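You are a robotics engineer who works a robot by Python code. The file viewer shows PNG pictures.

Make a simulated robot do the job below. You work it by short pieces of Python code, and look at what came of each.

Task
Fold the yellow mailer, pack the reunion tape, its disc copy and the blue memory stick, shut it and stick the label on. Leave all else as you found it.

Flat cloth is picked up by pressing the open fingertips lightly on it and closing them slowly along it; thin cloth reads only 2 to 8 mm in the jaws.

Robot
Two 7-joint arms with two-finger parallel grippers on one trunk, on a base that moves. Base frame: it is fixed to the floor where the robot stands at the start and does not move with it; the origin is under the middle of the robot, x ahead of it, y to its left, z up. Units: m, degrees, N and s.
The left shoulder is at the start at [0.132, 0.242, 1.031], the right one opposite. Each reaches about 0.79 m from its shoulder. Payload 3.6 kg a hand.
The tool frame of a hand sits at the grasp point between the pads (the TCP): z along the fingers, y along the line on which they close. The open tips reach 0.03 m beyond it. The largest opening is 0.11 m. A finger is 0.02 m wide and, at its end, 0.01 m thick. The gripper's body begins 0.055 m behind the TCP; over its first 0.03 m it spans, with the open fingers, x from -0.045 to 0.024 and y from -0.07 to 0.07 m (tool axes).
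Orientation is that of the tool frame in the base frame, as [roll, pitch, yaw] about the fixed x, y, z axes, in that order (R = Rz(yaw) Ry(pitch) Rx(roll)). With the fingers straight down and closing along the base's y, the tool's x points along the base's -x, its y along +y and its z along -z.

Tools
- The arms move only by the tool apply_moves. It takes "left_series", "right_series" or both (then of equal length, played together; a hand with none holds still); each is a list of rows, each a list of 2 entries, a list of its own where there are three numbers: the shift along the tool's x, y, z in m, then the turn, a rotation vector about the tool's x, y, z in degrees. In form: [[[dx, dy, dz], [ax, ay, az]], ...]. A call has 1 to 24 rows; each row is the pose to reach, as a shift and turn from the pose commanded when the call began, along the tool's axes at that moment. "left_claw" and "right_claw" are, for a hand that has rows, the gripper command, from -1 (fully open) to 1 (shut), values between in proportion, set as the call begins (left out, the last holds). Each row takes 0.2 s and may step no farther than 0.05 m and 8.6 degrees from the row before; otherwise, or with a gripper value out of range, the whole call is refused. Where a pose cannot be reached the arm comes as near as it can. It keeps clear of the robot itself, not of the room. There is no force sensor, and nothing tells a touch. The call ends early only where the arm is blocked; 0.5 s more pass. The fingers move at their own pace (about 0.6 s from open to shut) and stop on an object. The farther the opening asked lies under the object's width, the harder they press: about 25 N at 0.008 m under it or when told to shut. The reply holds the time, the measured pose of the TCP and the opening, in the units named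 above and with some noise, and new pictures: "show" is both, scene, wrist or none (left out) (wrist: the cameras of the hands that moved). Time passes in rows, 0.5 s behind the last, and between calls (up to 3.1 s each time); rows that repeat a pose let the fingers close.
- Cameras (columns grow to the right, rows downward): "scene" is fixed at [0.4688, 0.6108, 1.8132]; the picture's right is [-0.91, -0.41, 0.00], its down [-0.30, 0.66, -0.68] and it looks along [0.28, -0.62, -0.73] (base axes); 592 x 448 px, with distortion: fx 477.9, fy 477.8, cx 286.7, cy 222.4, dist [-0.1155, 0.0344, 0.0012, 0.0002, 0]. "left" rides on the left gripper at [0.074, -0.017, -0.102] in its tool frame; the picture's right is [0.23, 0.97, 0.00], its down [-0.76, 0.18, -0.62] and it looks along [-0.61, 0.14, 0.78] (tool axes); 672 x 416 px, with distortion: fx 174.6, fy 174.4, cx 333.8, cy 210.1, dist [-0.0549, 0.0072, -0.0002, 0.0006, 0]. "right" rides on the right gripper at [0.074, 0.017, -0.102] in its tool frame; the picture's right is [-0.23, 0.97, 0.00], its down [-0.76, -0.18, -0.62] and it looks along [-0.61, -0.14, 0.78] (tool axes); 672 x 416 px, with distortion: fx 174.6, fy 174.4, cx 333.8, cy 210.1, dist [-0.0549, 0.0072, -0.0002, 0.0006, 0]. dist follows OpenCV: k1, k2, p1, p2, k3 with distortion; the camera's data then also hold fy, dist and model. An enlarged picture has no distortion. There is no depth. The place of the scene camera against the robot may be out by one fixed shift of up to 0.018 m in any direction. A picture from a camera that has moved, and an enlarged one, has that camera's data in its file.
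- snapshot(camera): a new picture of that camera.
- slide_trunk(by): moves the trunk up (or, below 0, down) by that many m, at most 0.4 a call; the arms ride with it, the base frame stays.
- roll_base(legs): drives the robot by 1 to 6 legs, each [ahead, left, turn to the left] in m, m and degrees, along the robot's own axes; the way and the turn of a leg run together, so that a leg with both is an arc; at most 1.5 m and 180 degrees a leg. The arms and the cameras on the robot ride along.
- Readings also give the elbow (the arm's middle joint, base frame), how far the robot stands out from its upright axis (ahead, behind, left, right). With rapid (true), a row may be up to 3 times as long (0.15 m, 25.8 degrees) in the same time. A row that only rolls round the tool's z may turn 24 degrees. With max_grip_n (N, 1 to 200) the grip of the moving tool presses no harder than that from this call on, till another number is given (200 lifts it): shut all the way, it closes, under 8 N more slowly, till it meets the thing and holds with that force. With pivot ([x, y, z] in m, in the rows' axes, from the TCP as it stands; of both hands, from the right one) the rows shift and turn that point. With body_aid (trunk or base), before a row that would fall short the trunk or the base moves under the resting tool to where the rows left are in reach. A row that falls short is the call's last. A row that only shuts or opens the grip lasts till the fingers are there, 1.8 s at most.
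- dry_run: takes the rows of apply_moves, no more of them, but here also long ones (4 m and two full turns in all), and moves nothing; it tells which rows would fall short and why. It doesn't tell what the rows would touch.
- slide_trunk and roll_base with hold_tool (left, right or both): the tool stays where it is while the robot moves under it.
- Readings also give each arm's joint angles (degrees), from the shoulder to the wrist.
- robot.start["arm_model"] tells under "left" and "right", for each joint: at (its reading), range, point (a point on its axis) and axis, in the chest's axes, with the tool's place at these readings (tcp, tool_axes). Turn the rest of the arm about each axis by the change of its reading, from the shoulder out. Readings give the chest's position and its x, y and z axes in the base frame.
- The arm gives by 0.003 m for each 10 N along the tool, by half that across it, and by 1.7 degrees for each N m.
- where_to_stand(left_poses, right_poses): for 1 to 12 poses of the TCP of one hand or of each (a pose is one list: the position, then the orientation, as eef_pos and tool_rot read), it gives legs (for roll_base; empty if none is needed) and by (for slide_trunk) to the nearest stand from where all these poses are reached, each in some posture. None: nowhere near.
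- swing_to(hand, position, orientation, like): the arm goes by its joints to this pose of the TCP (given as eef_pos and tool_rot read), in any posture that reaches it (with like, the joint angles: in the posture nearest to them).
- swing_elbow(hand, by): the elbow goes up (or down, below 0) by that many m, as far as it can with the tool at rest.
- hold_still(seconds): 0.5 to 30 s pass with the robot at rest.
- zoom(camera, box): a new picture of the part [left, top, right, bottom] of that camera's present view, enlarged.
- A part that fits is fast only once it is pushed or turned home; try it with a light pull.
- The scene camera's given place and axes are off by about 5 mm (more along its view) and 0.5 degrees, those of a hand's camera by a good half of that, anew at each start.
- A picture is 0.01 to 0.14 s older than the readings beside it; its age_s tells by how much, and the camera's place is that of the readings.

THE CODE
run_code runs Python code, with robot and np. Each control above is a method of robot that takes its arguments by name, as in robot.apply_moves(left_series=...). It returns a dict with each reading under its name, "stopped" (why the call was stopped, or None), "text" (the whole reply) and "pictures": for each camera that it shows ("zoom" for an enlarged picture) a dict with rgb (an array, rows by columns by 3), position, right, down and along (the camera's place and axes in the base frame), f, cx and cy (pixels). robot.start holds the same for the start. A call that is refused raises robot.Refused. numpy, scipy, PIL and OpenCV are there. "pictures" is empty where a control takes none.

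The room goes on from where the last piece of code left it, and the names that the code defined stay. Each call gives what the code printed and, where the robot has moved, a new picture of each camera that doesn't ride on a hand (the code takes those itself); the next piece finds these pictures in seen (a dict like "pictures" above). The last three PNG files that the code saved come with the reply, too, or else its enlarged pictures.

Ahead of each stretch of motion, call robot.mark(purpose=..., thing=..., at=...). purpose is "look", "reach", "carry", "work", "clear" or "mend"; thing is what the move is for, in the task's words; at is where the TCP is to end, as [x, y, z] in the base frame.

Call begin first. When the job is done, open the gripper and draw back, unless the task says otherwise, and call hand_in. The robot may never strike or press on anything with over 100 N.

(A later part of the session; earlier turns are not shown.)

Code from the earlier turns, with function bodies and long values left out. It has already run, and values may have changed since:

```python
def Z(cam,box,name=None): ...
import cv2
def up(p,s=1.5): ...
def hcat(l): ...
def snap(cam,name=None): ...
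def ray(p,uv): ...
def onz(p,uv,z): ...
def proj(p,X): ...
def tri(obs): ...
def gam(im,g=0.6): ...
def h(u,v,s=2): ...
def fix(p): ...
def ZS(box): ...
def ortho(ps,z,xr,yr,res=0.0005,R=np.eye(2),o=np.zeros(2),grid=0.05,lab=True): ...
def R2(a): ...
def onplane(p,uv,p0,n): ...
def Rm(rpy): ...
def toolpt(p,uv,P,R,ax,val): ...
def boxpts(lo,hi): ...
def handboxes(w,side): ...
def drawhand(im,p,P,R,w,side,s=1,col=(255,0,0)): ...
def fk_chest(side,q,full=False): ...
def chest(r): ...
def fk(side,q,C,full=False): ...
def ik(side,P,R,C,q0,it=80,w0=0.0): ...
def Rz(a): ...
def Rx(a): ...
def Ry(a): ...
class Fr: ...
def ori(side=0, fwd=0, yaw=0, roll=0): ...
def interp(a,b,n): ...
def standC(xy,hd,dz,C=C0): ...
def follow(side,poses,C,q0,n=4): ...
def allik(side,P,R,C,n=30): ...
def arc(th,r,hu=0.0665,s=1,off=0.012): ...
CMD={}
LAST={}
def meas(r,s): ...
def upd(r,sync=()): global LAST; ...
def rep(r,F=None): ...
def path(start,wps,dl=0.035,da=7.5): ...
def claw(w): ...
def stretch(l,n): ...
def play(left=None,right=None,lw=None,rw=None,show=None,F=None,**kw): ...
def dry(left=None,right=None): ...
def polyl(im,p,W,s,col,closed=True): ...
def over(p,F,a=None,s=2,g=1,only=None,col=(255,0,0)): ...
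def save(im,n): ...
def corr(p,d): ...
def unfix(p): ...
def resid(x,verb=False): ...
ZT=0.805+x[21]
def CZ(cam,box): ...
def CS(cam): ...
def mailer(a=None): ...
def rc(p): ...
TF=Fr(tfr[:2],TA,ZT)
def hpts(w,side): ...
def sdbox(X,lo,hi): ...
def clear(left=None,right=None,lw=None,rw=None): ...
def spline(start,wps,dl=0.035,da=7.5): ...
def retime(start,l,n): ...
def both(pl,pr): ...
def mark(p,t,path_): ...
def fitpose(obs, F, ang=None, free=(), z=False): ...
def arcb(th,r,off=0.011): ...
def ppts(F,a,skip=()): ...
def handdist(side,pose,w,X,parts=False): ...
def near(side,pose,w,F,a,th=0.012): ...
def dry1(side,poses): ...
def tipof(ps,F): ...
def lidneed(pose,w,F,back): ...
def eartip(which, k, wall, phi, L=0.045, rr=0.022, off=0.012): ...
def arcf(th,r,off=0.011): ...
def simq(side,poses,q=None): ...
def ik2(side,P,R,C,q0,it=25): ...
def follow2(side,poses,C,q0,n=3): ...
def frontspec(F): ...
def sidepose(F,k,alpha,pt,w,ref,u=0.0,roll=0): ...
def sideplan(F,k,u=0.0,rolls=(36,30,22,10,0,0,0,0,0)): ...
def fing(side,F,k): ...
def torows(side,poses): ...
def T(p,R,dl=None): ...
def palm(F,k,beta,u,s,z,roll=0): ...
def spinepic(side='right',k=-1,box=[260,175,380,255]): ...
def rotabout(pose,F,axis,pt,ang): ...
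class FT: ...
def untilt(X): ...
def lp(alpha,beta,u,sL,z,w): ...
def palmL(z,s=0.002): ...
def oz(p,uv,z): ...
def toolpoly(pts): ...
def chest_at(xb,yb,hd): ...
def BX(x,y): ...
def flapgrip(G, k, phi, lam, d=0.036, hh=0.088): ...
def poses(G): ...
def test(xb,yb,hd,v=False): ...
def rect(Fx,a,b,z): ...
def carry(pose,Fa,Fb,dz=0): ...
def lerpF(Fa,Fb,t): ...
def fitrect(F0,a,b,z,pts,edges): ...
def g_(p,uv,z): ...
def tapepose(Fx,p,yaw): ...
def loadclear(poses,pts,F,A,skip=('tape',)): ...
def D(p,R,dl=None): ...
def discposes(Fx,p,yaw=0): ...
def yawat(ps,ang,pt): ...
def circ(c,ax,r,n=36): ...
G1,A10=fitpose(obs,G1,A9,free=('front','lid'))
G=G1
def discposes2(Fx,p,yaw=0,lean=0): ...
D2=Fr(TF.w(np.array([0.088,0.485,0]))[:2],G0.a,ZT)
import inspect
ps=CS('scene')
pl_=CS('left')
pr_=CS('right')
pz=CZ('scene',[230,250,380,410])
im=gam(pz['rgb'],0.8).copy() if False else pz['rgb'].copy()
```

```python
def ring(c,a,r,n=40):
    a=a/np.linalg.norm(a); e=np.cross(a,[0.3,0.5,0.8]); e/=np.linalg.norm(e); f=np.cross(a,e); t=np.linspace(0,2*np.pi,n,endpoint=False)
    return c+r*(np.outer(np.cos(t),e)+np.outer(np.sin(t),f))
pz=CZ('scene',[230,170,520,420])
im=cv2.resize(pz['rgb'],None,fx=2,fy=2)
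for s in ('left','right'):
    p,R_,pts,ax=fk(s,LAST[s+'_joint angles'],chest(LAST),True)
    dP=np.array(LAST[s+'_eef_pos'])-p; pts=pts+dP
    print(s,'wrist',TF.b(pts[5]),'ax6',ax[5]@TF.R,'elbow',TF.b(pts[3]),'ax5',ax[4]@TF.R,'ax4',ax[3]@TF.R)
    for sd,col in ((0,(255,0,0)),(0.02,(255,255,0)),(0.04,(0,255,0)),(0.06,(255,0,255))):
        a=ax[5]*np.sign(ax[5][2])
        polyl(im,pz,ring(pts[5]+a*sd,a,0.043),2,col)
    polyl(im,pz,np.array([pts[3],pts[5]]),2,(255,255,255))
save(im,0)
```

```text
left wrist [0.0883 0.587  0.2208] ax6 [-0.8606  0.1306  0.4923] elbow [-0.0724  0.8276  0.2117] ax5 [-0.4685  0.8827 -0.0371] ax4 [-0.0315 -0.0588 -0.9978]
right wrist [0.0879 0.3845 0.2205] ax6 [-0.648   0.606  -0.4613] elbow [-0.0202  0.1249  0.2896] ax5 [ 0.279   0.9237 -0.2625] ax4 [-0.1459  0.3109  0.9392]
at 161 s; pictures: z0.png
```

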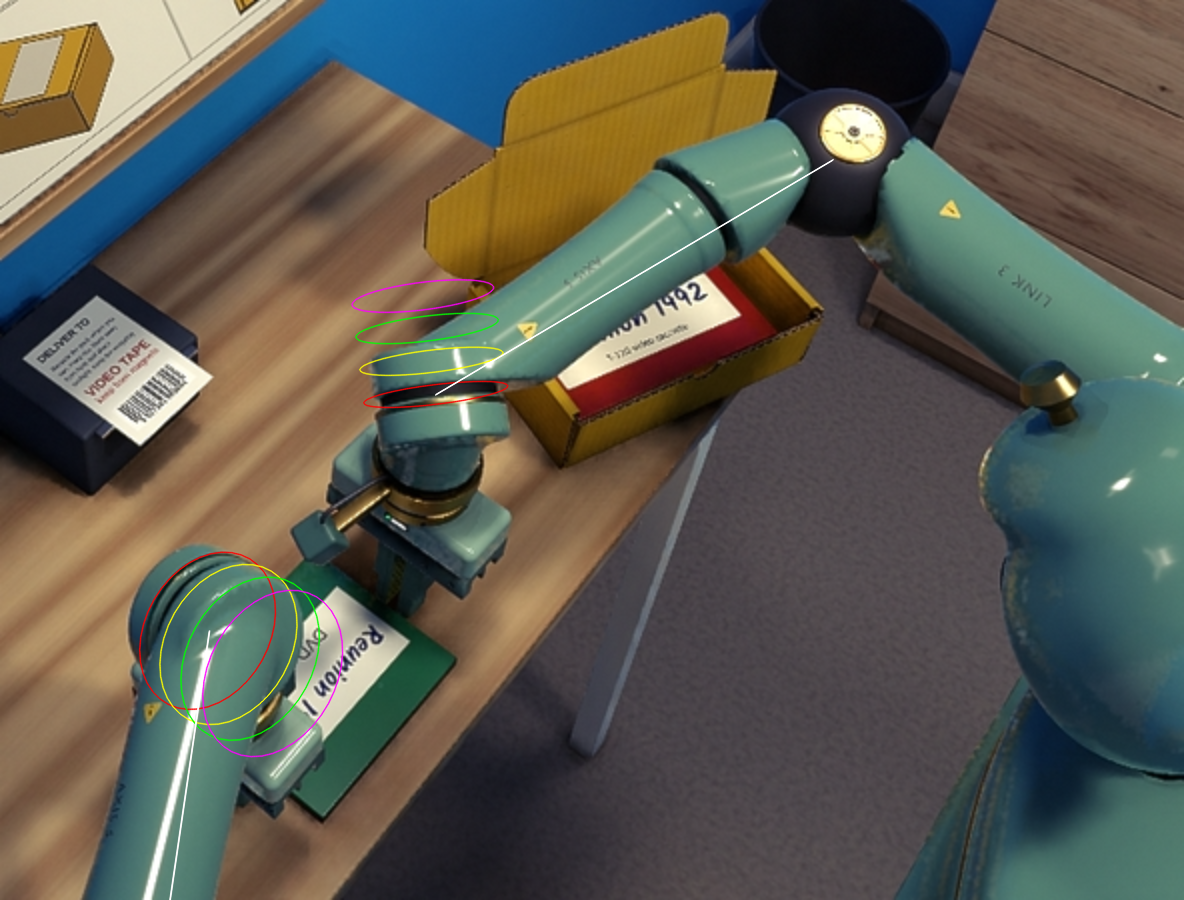

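```python
F=G
GT=BX(0.122,0.235)
Rg=ori(0,4,0,90)
print('front wall top',mailer(A10)['front'].round(4))
cr=CMD['right']; print(tipof(cr,G))
w1=(cr[0]+[0,0,0.045]-0.006*D2.R[:,1],cr[1])
w2=T((-0.085,0.13,0.10),ori(1,2,10,90))
w3=T((-0.0725,0.03,0.085),Rg)
pa=spline(cr,[w1,w2,w3],dl=0.04)
grip=T((-0.0697,0.03,0.046),Rg)
drag=[carry(grip,G,lerpF(G,GT,t)) for t in np.linspace(0,1,9)[1:]]
clear(right=pa+[grip]+drag,rw=0.03)
for p in pa: print(tipof(p,G).round(3),near('right',p,0.03,G,A10,0.03))
dry(right=pa+[grip]+drag)
C=chest(LAST)
for z,u in ((0.09,-0.03),(0.03,0.003)):
    a,b=discposes(GT,(u,0,z))
    for s,p in (('left',a),('right',b)):
        o=follow2(s,[p],C,LAST[s+'_joint angles'],12); print(s,o[-1][0].round(),round(o[-1][1],4),near(s,p,0.008,GT,A10,0.02))
```

```text
front wall top [[-0.0686 -0.1078  0.0018]
 [-0.0737 -0.1078  0.0647]
 [-0.0737 -0.0107  0.0647]
 [-0.0729  0.      0.054 ]
 [-0.0737  0.0107  0.0647]
 [-0.0737  0.1078  0.0647]
 [-0.0686  0.1078  0.0018]]
[-0.1069  0.2683  0.0017]
n 17 {'hands': (0.0388, 0), 'Rtable': (0.0395, 0)}
[-0.105  0.264  0.04 ] []
[-0.102  0.251  0.062] []
[-0.097  0.219  0.08 ] []
[-0.091  0.178  0.094] []
[-0.086  0.137  0.1  ] []
[-0.081  0.102  0.099] []
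[-0.077  0.066  0.095] []
[-0.072  0.03   0.085] ['f-front 24']
every row is in reach
left [ 115.   -5.  -85.   67.  133. -114.   20.] 0.0 []
right [ 128.   49. -102.  101. -108.  105.  -73.] 0.0 []
left [ 107.   -8.  -83.   58.  123. -111.   12.] 0.0 ['body-lid 12', 'wrist-lid 17', 'wrist-tuck 12', 'body-dL 11', 'f-iL 17']
right [ 120.   45. -104.   94. -109.   97.  -73.] 0.0 ['body-lid 14', 'wrist-lid 18', 'wrist-tuck 14', 'body-dR 13', 'f-iR 17']
at 161 s; pictures: scene
```

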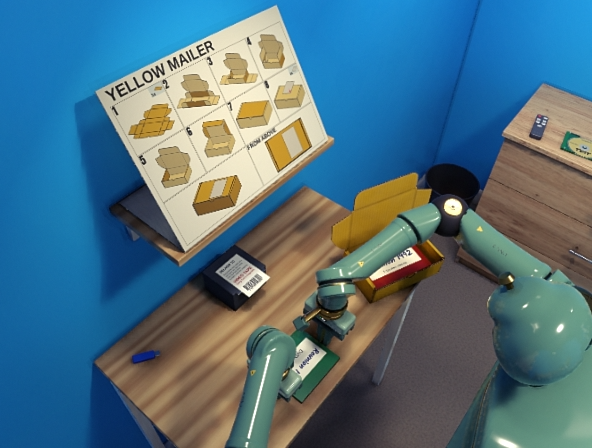

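```python
mark('mend','yellow mailer',[grip])
r=play(right=pa,rw=0.03,F=G)
pr_=CS('right'); pz=CZ('scene',[320,160,480,320])
save(over(pr_,G,A10,g=0.7),0); save(over(pz,G,A10),1)
```

```text
t 163.5 stopped None
left tip [-0.1726  0.4281  0.0031] err mm [-1.4  1.4  1.8] deg [-0.  -0.1 -0.1] w 0.0079 q [ 104   42  -85  104  123 -108    5]
right tip [-0.0711  0.0303  0.0861] err mm [ 1.1 -0.8  1.1] deg [ 0.3 -0.2  0.2] w 0.03 q [ 142   52 -116  122 -105   96  -32]
at 163 s; pictures: scene, z0.png, z1.png
```

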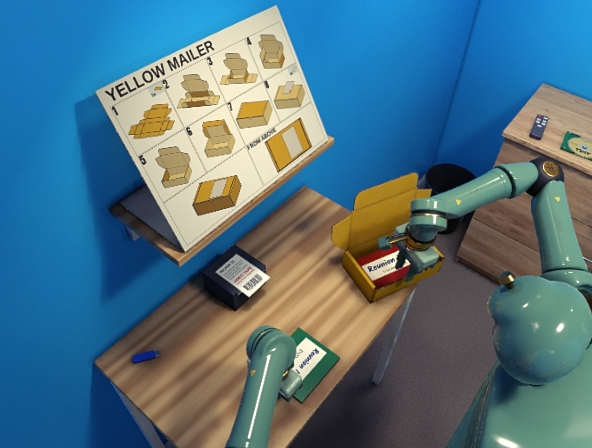

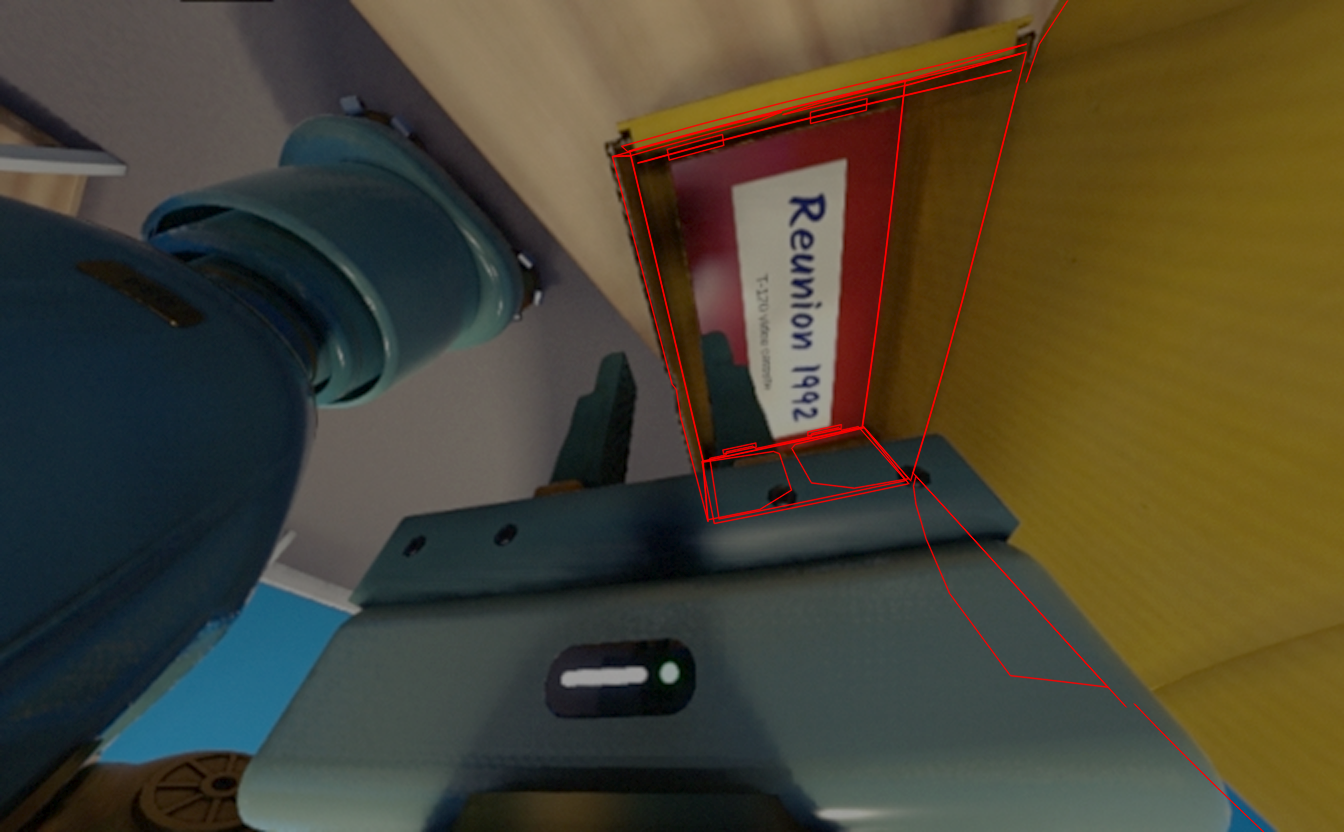

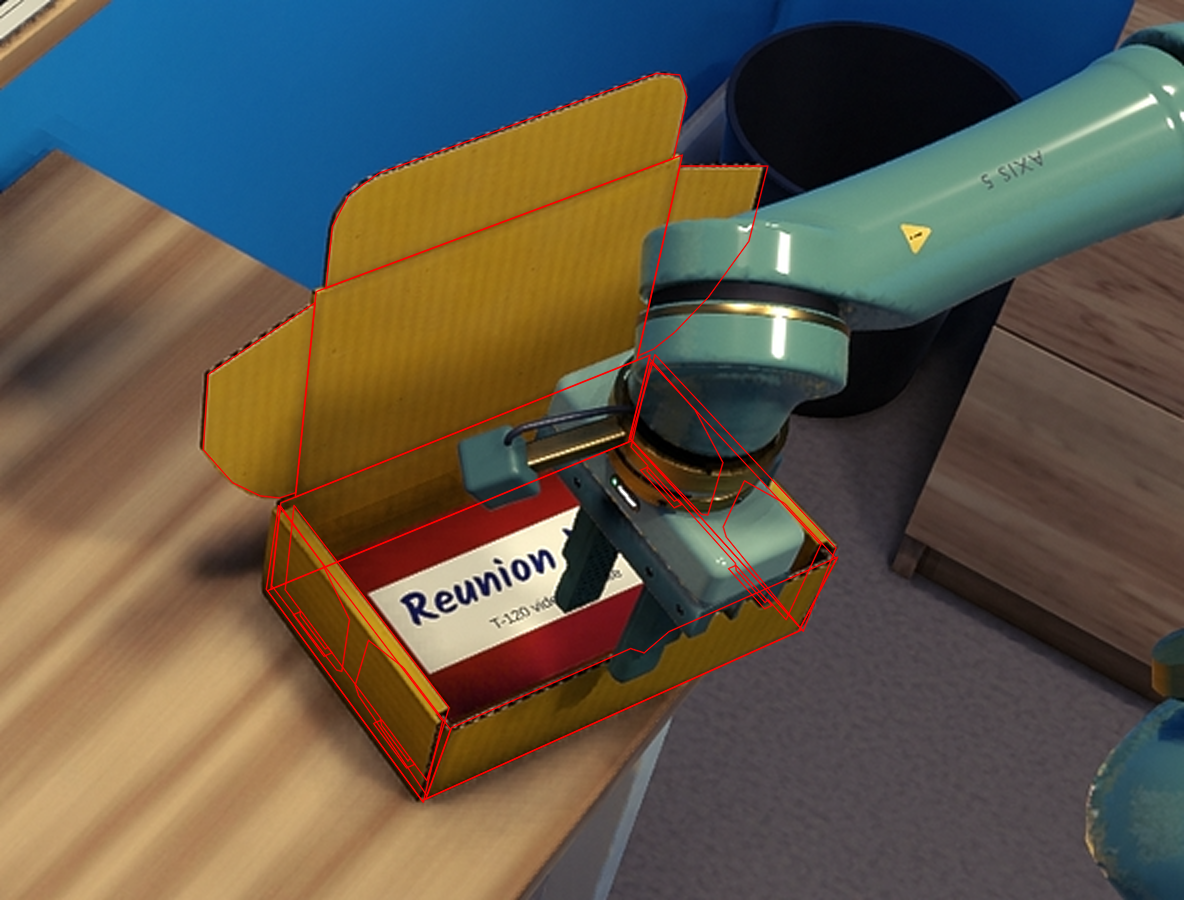

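```python
G=Fr(G.w(np.array([-0.001,0.006,0]))[:2],G.a,ZT); F=G
grip=T((-0.0715,0.03,0.045),Rg)
p1=path(CMD['right'],[grip],dl=0.025)
mark('mend','yellow mailer',p1)
r=play(right=p1,F=G)
r=play(right=[grip],rw=0.0,F=G,max_grip_n=20)
pr_=CS('right'); save(over(pr_,G,A10,g=0.7),0)
```

```text
t 164.3 stopped None
left tip [-0.1714  0.4218  0.0033] err mm [-1.5  1.1  2. ] deg [-0.1 -0.2 -0.1] w 0.0079 q [ 104   42  -85  104  123 -108    6]
right tip [-0.0702  0.0307  0.0452] err mm [ 1.4 -0.4  0.2] deg [ 0.2 -0.   0.2] w 0.03 q [ 137   51 -117  122 -109   92  -28]
t 165.2 stopped None
left tip [-0.1715  0.4218  0.0032] err mm [-1.6  1.2  1.9] deg [-0.1 -0.2 -0.1] w 0.0079 q [ 104   42  -85  104  123 -108    5]
right tip [-0.0699  0.0316  0.045 ] err mm [2.1 0.2 0. ] deg [ 0.2 -0.1 -0.2] w 0.0029 q [ 137   51 -117  122 -109   92  -28]
at 165 s; pictures: scene, z0.png
```

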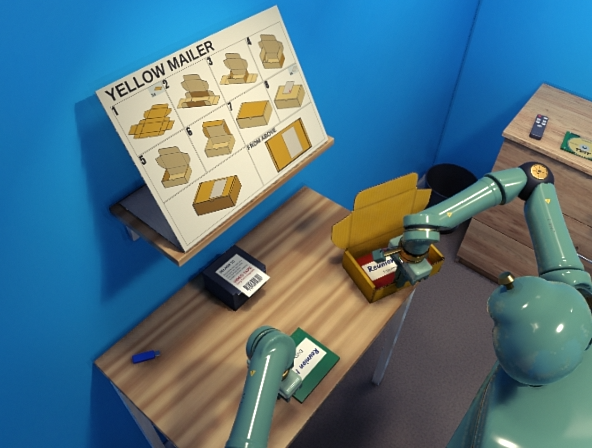

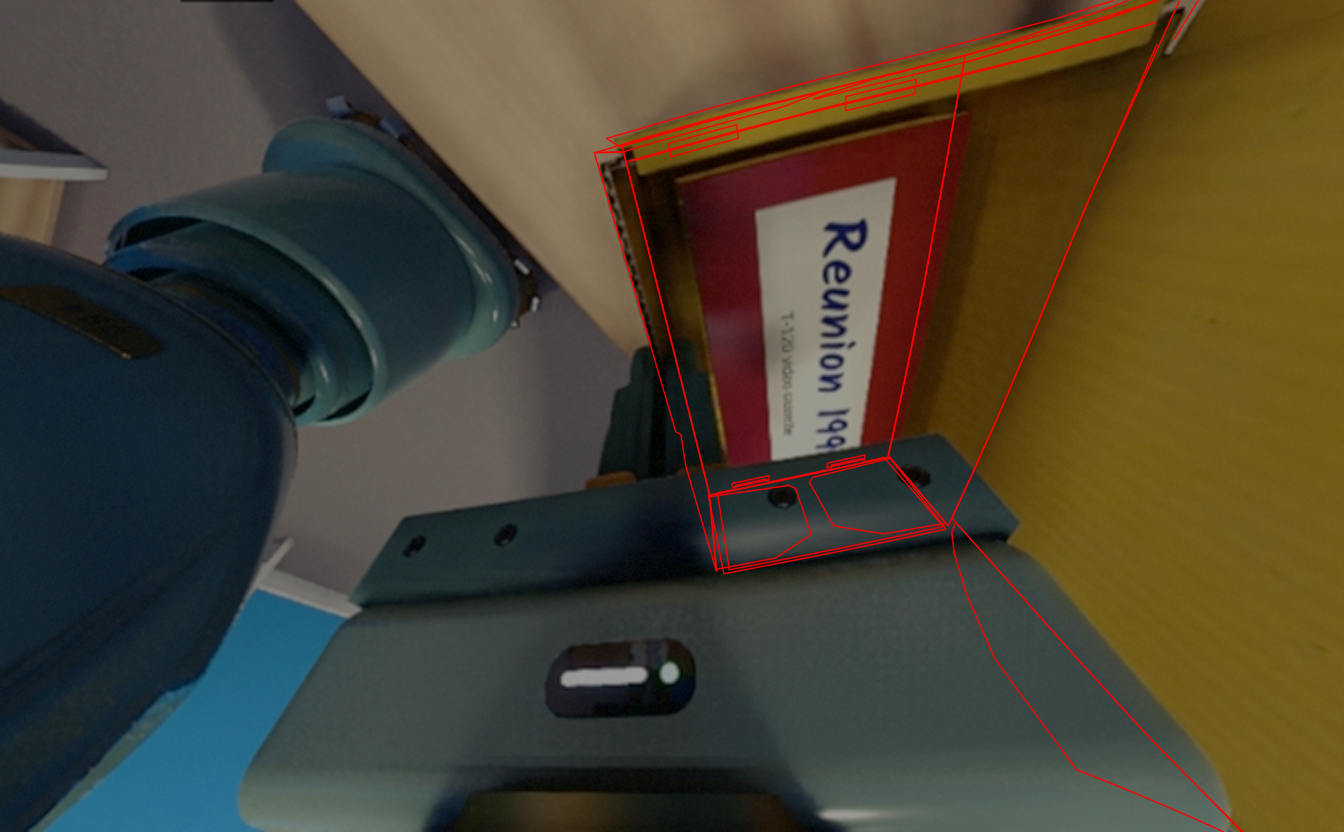

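```python
G=Fr(G.w(np.array([0.001,-0.003,0]))[:2],G.a,ZT)
s_=np.linspace(0,1,11)[1:]; s_=0.5*s_+0.5*(3*s_**2-2*s_**3)
drag=[carry(CMD['right'],G,lerpF(G,GT,t)) for t in s_]
clear(right=drag)
mark('mend','yellow mailer',drag)
r=play(right=drag,F=GT)
G=GT;F=G
pr_=CS('right'); pz=CZ('scene',[280,170,440,330])
save(over(pr_,G,A10,g=0.7),0); save(over(pz,G,A10),1)
```

```text
n 10 {'Rtable': (0.0442, 0)}
t 167.7 stopped None
left tip [-0.0336  0.3364  0.0034] err mm [-1.7  1.   2.1] deg [-0.1 -0.2 -0.1] w 0.0079 q [ 104   42  -85  104  123 -108    6]
right tip [-0.0715  0.0332  0.0466] err mm [ 0.9 -0.   1.6] deg [-0.1 -0.2 -0.1] w 0.0024 q [ 133   33 -113  113 -104   87  -41]
at 168 s; pictures: scene, z0.png, z1.png
```

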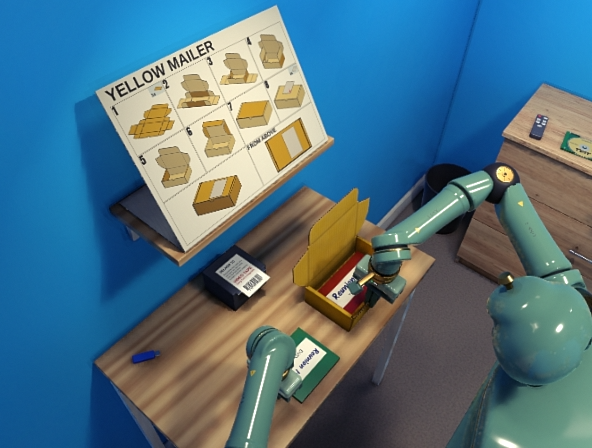

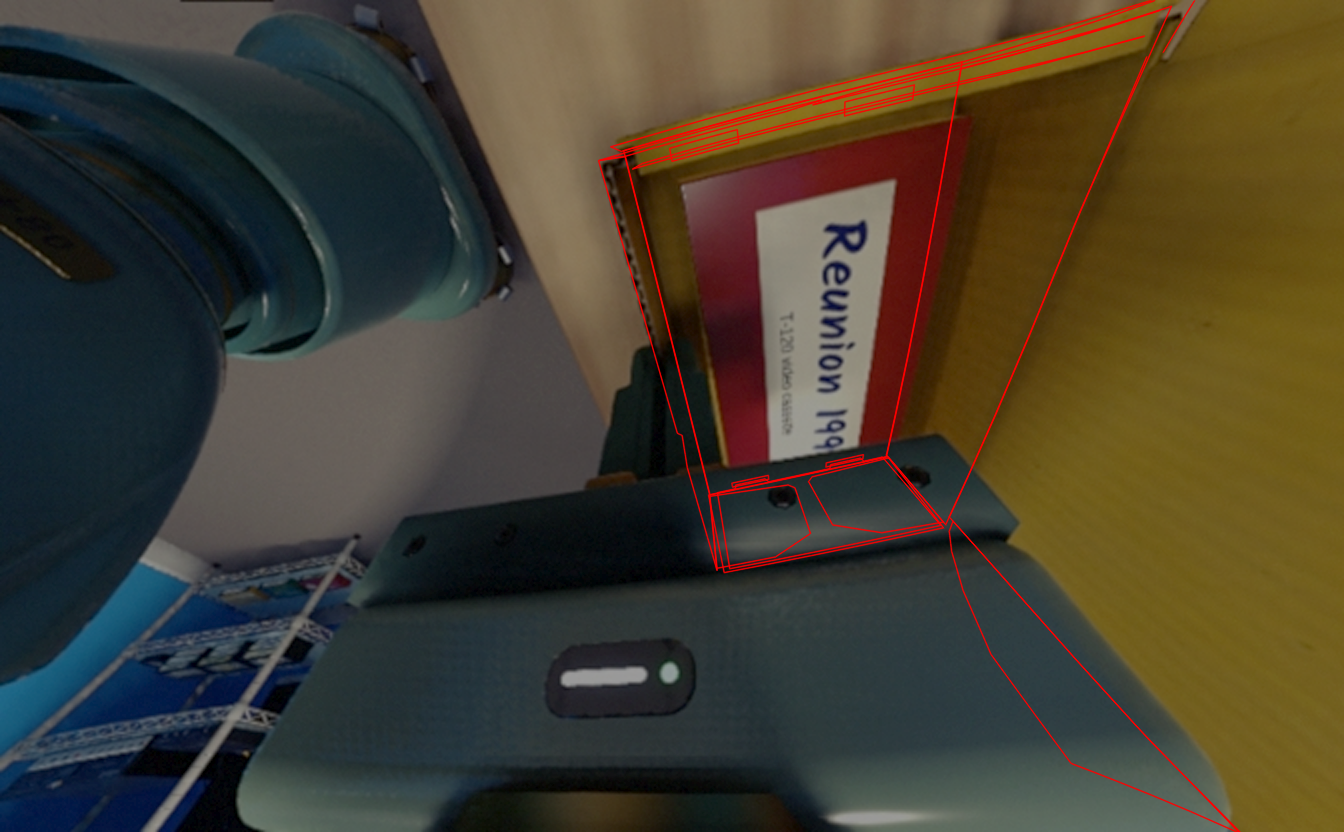

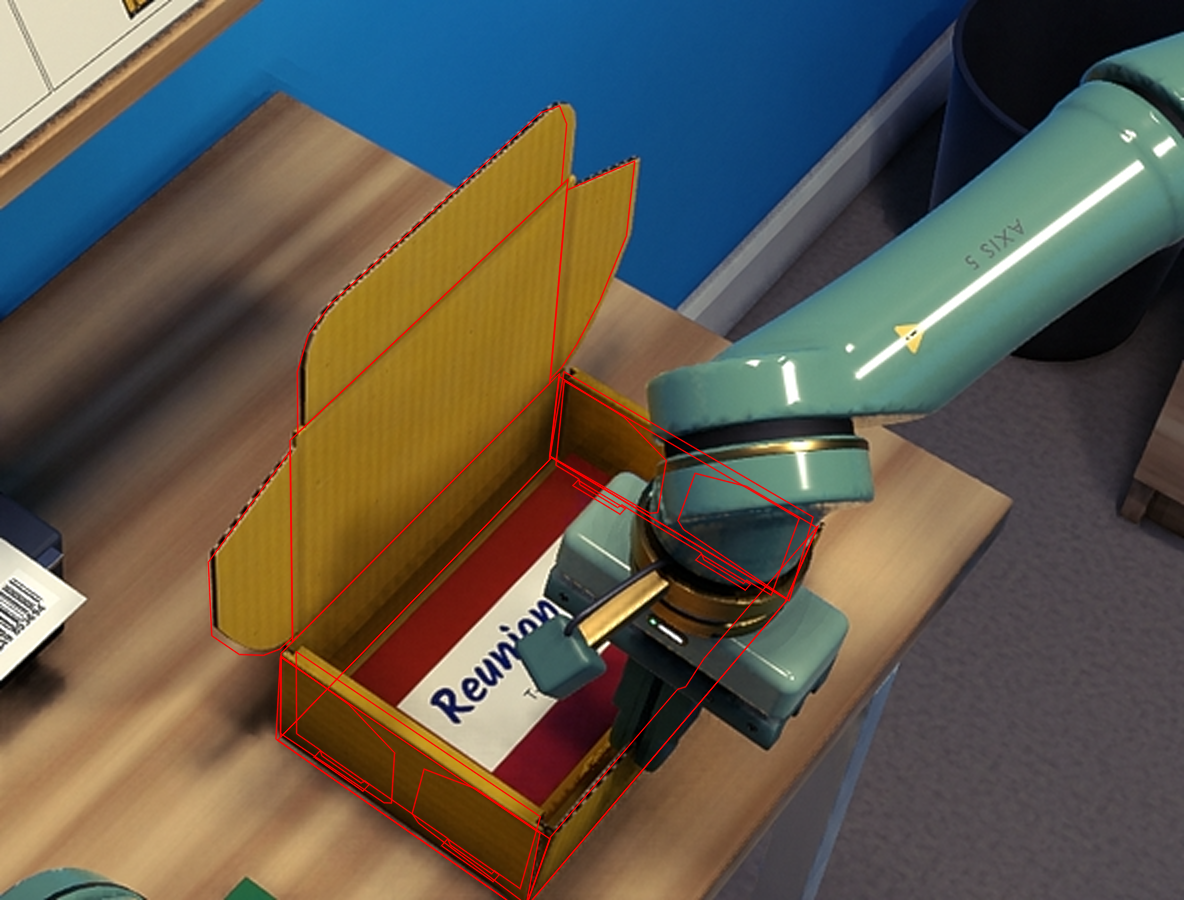

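```python
c0=CMD['right']
up1=(c0[0]-0.022*c0[1][:,2],c0[1]); up2=(c0[0]-0.042*c0[1][:,2],c0[1])
sqL,sqR=discposes(D2,(0,0,0))
relR=(sqR[0]-0.012*D2.R[:,1],sqR[1])
print(tipof(sqL,D2),tipof(sqR,D2),tipof(cr,D2),tipof(CMD['left'],D2))
pre=(cr[0]+[0,0,0.02],cr[1])
pb=spline(up2,[T((-0.058,0.10,0.097),ori(2,2,0,90)),T((-0.04,0.152,0.078),ori(3,1,0,90)),pre],dl=0.035)
clear(right=[up1,up2]+pb,rw=0.014)
for p in pb: print(tipof(p,G).round(3),near('right',p,0.008,G,A10,0.03))
mark('clear','yellow mailer',[up2])
r=play(right=[c0,up1,up2],rw=0.015,F=G,max_grip_n=200)
mark('reach','disc copy',[cr])
r=play(right=pb,rw=0.008,F=D2)
pr_=CS('right'); pz=CZ('scene',[250,170,470,410])
im=over(pr_,G,A10,g=0.7); polyl(im,pr_,rect(D2,0.1243,0.1413,0.0104),2,(255,0,0)); save(im,0)
im=over(pz,G,A10); polyl(im,pz,rect(D2,0.1243,0.1413,0.0104),2,(255,0,0)); save(im,1)
```

```text
[0.001  0.0739 0.0008] [-0.001  -0.0739  0.0012] [-0.001  -0.0859  0.0017] [0.001  0.0859 0.0013]
n 8 {'hands': (0.0351, 6), 'Rtable': (0.021, 7)}
[-0.068  0.063  0.095] ['f-front 30']
[-0.06   0.093  0.097] ['f-iL 30']
[-0.05   0.124  0.093] ['f-front 30', 'f-efL 30', 'f-oL 27', 'f-iL 27']
[-0.041  0.15   0.08 ] []
[-0.037  0.16   0.058] []
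[-0.036  0.164  0.022] []
t 169.0 stopped None
left tip [-0.0334  0.3366  0.003 ] err mm [-1.4  1.1  1.7] deg [-0.  -0.1 -0.1] w 0.0079 q [ 104   42  -85  104  123 -108    6]
right tip [-0.075   0.0322  0.0864] err mm [ 0.2 -0.9 -0.5] deg [ 0.1 -0.1 -0.1] w 0.0147 q [ 138   34 -111  113 -100   92  -44]
t 170.7 stopped None
left tip [-0.0006  0.0866  0.0034] err mm [-1.5  1.2  2.1] deg [-0.1 -0.2 -0.1] w 0.0079 q [ 104   42  -85  104  123 -108    6]
right tip [-0.0006 -0.0864  0.0217] err mm [ 0.2 -0.6  0. ] deg [ 0.1 -0.  -0.1] w 0.0072 q [ 123   11 -108   89  -98   86  -41]
at 171 s; pictures: scene, z0.png, z1.png
```

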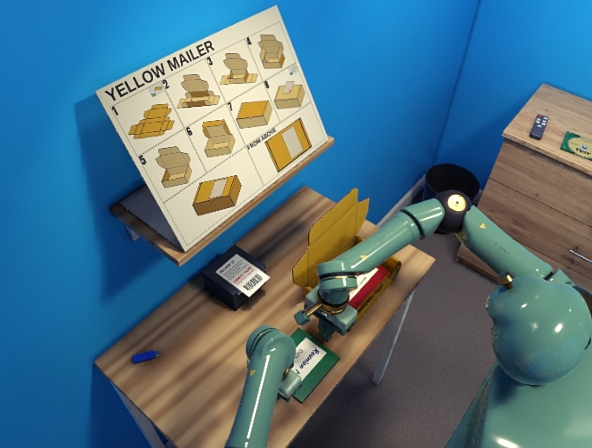

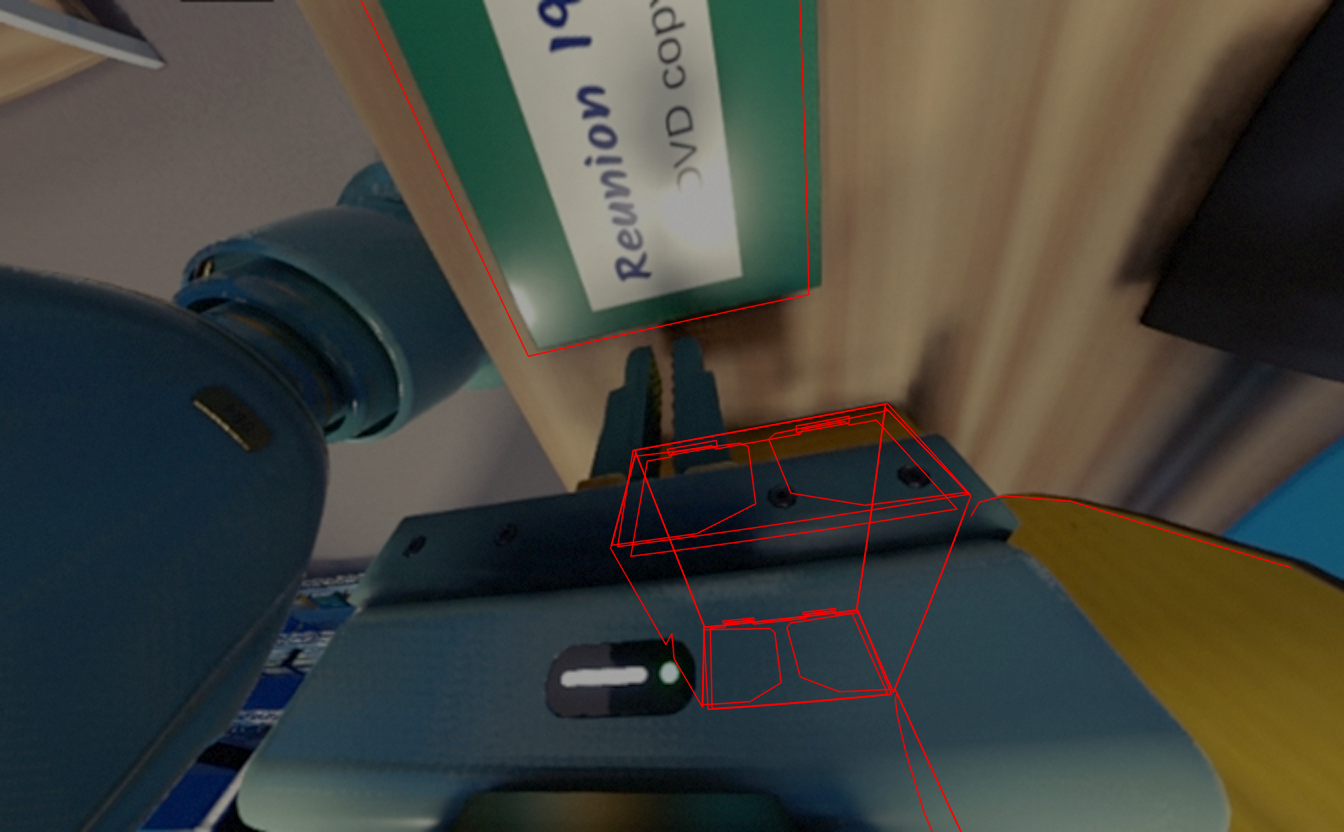

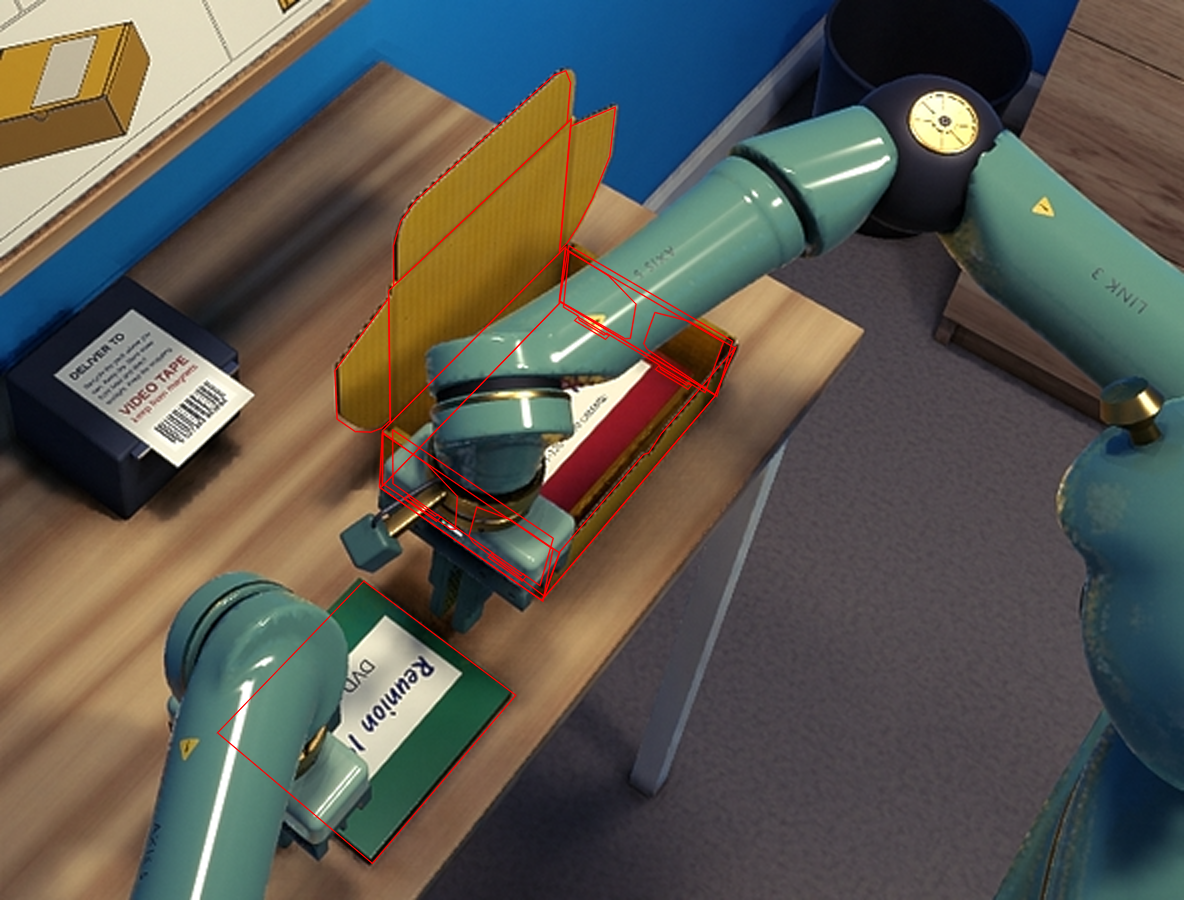

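```python
pl_=CS('left')
im=gam(up(pl_,2),0.7).copy(); polyl(im,pl_,rect(D2,0.1243,0.1413,0.0104),2,(255,0,0)); save(im,0)
for px in ((536,348),(820,286)):
    print(D2.b(oz(pr_,px,0.0104)))
```

```text
[-0.0568 -0.068   0.0104]
[ 0.0668 -0.0684  0.0104]
at 171 s; pictures: z0.png
```

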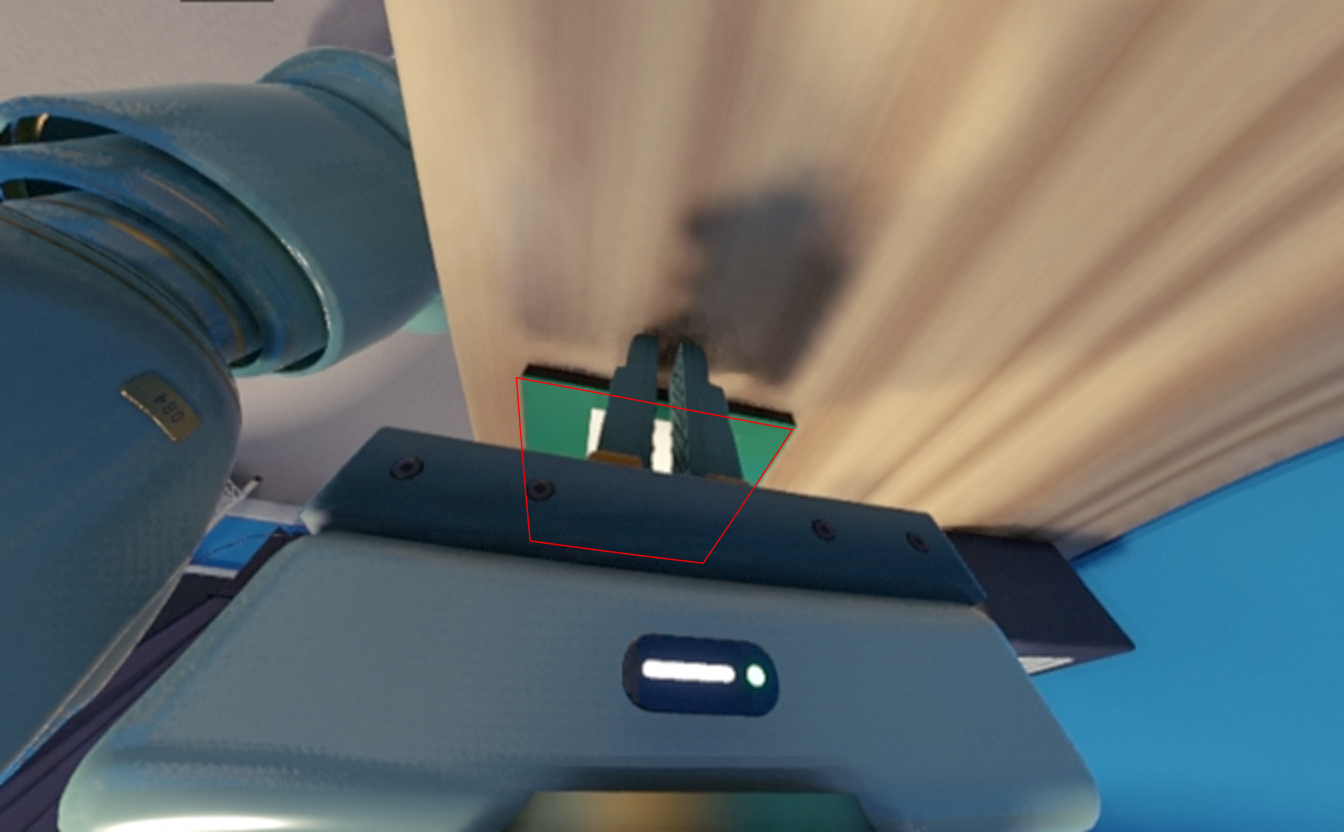

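```python
print([D2.b(oz(pl_,px,0.0104)) for px in ((524,378),(798,427))])
D2=Fr(D2.w(np.array([0.0045,0.002,0]))[:2],D2.a,ZT)
sqL,sqR=discposes(D2,(0,0,0))
oL=(sqL[0]+0.011*D2.R[:,1]-[0,0,0.0005],sqL[1]); oR=(sqR[0]-0.011*D2.R[:,1],sqR[1])
pl=path(CMD['left'],[oL],dl=0.003); pr=path(CMD['right'],[oR],dl=0.011)
pl,pr=both(pl,pr)
sqL=(sqL[0]-[0,0,0.0005],sqL[1])
pl+=path(oL,[sqL],dl=0.004); pr+=path(oR,[sqR],dl=0.004)
mark('reach','disc copy',pr)
r=play(left=pl,right=pr,F=D2)
```

```text
[array([-0.0588,  0.071 ,  0.0104]), array([0.0641, 0.0726, 0.0104])]
t 172.0 stopped None
left tip [0.0012 0.0803 0.0012] err mm [1.6 5.5 0.9] deg [ 1.1 -0.5  0.1] w 0.0079 q [ 104   40  -86  102  123 -108    6]
right tip [-0.0001 -0.0806  0.0007] err mm [-0.9 -6.3 -0.5] deg [-0.8  0.2 -0.4] w 0.0072 q [ 121    9 -109   86  -99   85  -41]
at 172 s; pictures: scene
```

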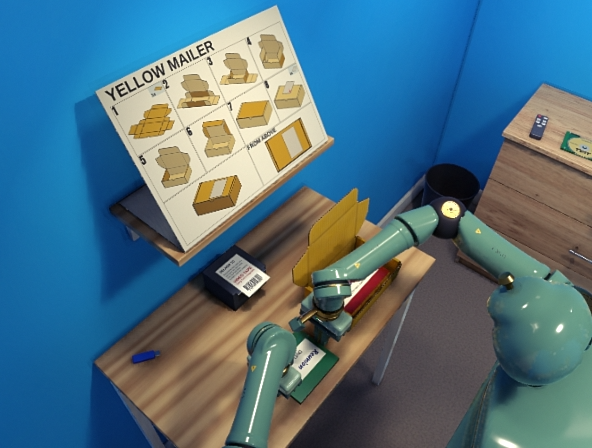

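```python
HL,HR,DH=CMD['left'],CMD['right'],D2
L_=[];R__=[]
for z in (0.004,0.012,0.026,0.044,0.062,0.08):
    a,b=discposes(D2,(0,0,z)); L_.append(a);R__.append(b)
mark('carry','disc copy',[discposes(G,(0.003,0,0.03))[1]])
r=play(left=L_,right=R__,F=D2)
pr_=CS('right'); pl_=CS('left'); pz=CZ('scene',[250,170,470,410])
for i,p in enumerate((pr_,pl_,pz)):
    im=over(p,G,A10,g=0.7); polyl(im,p,rect(D2,0.1243,0.1413,0.0904),2,(0,255,255)); save(im,i)
```

```text
t 173.7 stopped None
left tip [0.001  0.0797 0.08  ] err mm [ 1.3  4.9 -0.3] deg [ 1.2 -0.5  0.1] w 0.0079 q [ 115   39  -86  100  136 -116   10]
right tip [ 0.0008 -0.0807  0.0793] err mm [ 0.  -6.5 -1.9] deg [-1.2  0.3 -0.4] w 0.0072 q [ 129    9 -106   84  -95   93  -47]
at 174 s; pictures: scene, z0.png, z1.png, z2.png
```

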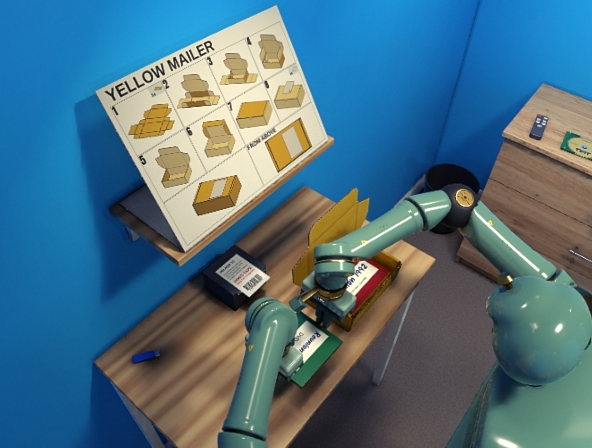

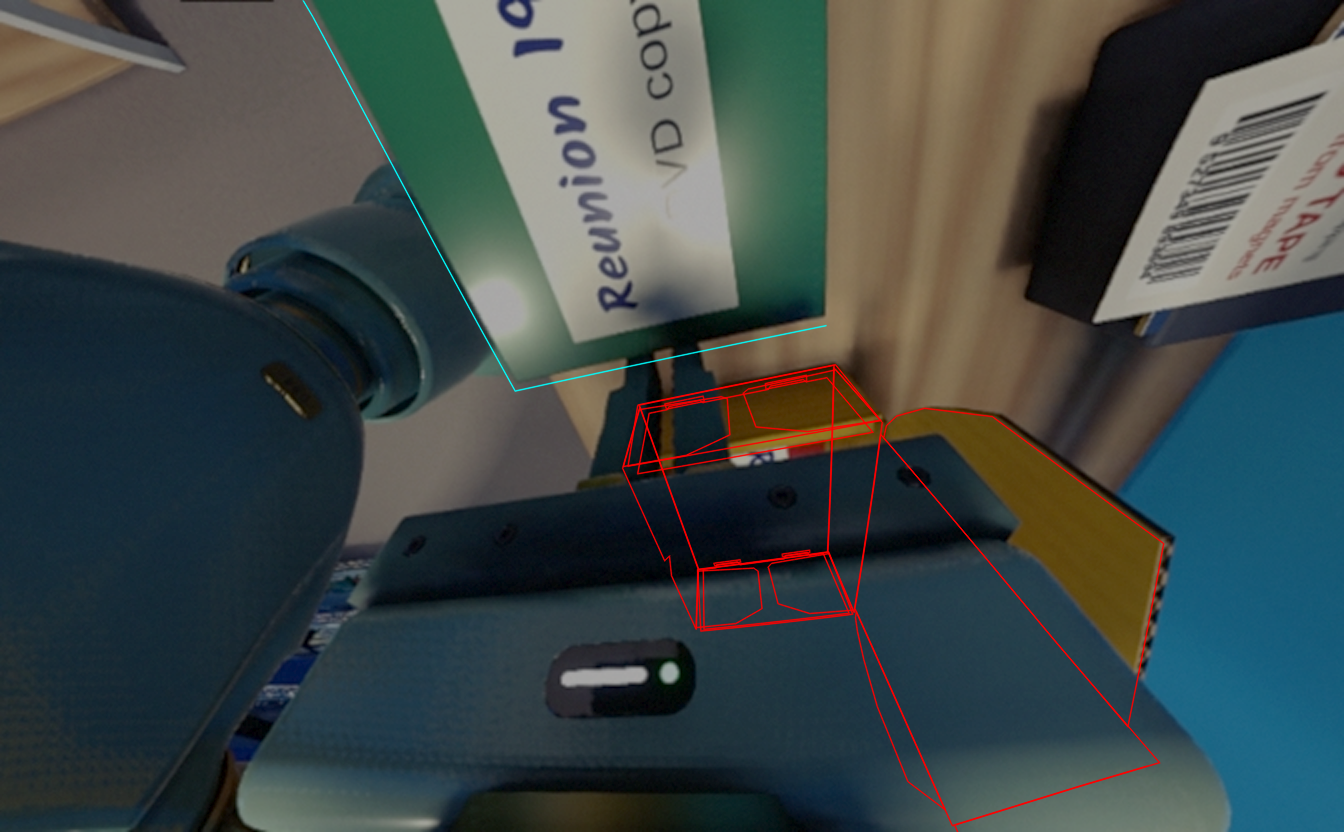

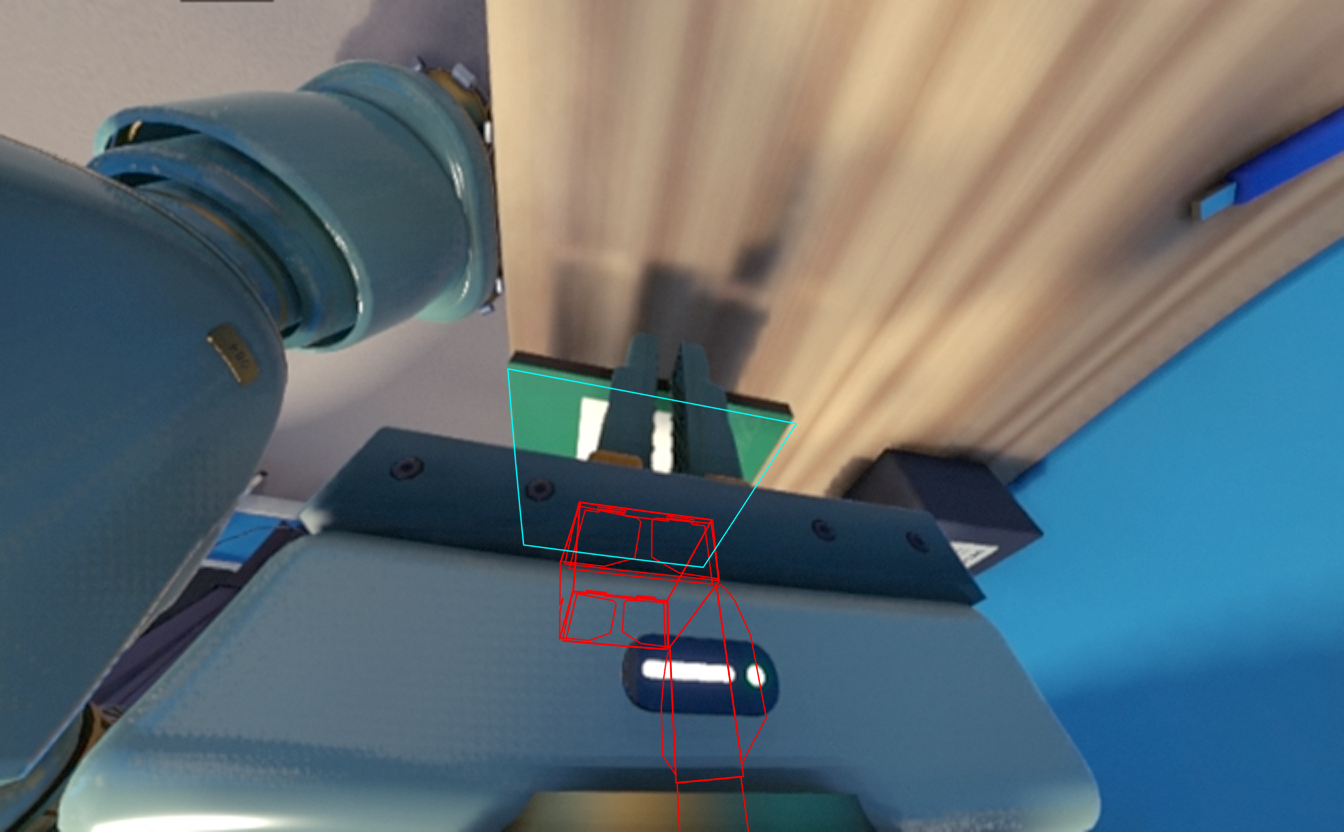

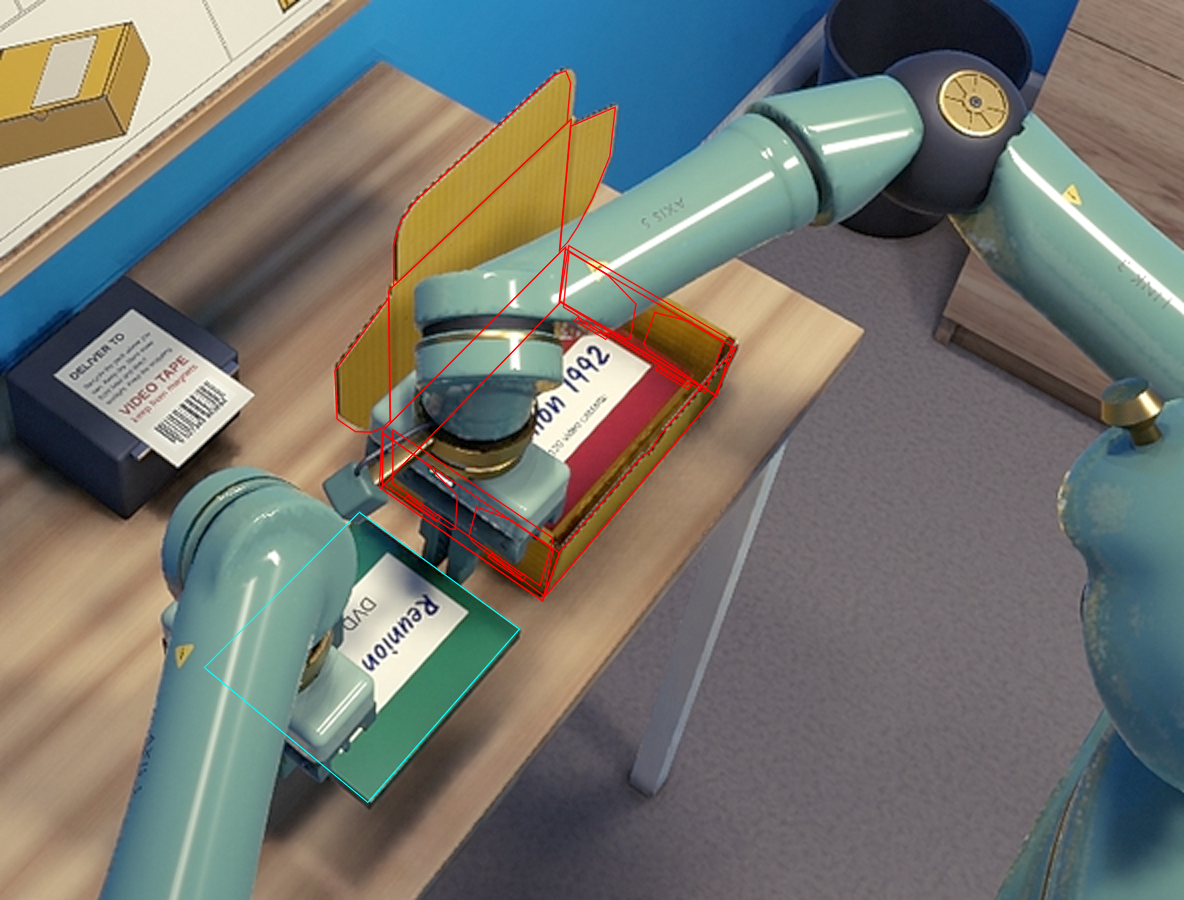

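```python
print(G.b(D2.o),D2.a-G.a)
u0,v0,_=G.b(D2.o); y0=D2.a-G.a
from scipy.interpolate import PchipInterpolator as PI
tt=[0,1.5,3,6,8.5,11]
fu=PI(tt,[u0,-0.032,-0.034,-0.032,-0.022,-0.005]); fv=PI(tt,[v0,v0-0.02,v0-0.065,0.085,0.022,0]); fz=PI(tt,[0.08,0.094,0.098,0.098,0.093,0.08]); fy=PI(tt,[y0,y0,y0*.8,y0*.4,0,0])
L_=[];R__=[]
for t in range(1,12):
    a,b=discposes(G,(float(fu(t)),float(fv(t)),float(fz(t))),float(fy(t))); L_.append(a);R__.append(b)
    print(t,np.round([fu(t),fv(t),fz(t)],3),near('left',a,0.008,G,A10,0.03),near('right',b,0.008,G,A10,0.03))
dry(L_,R__)
```

```text
[-0.0295  0.2519  0.    ] -0.8000000000000007
1 [-0.031  0.241  0.091] [] []
2 [-0.033  0.22   0.096] [] []
3 [-0.034  0.187  0.098] [] []
4 [-0.034  0.153  0.098] [] []
5 [-0.033  0.117  0.098] [] []
6 [-0.032  0.085  0.098] [] []
7 [-0.029  0.056  0.097] [] []
8 [-0.025  0.03   0.094] ['f-oL 28', 'f-iL 28'] []
9 [-0.019  0.016  0.091] ['f-efL 29', 'f-oL 27', 'f-iL 24'] []
10 [-0.013  0.005  0.086] ['f-oL 29', 'f-iL 24'] []
11 [-0.005  0.     0.08 ] ['body-lid 22', 'body-tuck 23', 'wrist-tuck 24', 'body-dL 22', 'f-oL 29', 'f-iL 24'] ['body-lid 24', 'body-tuck 25', 'wrist-tuck 26', 'body-dR 24', 'f-oR 30', 'f-iR 24']
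every row is in reach
at 174 s; pictures: scene
```

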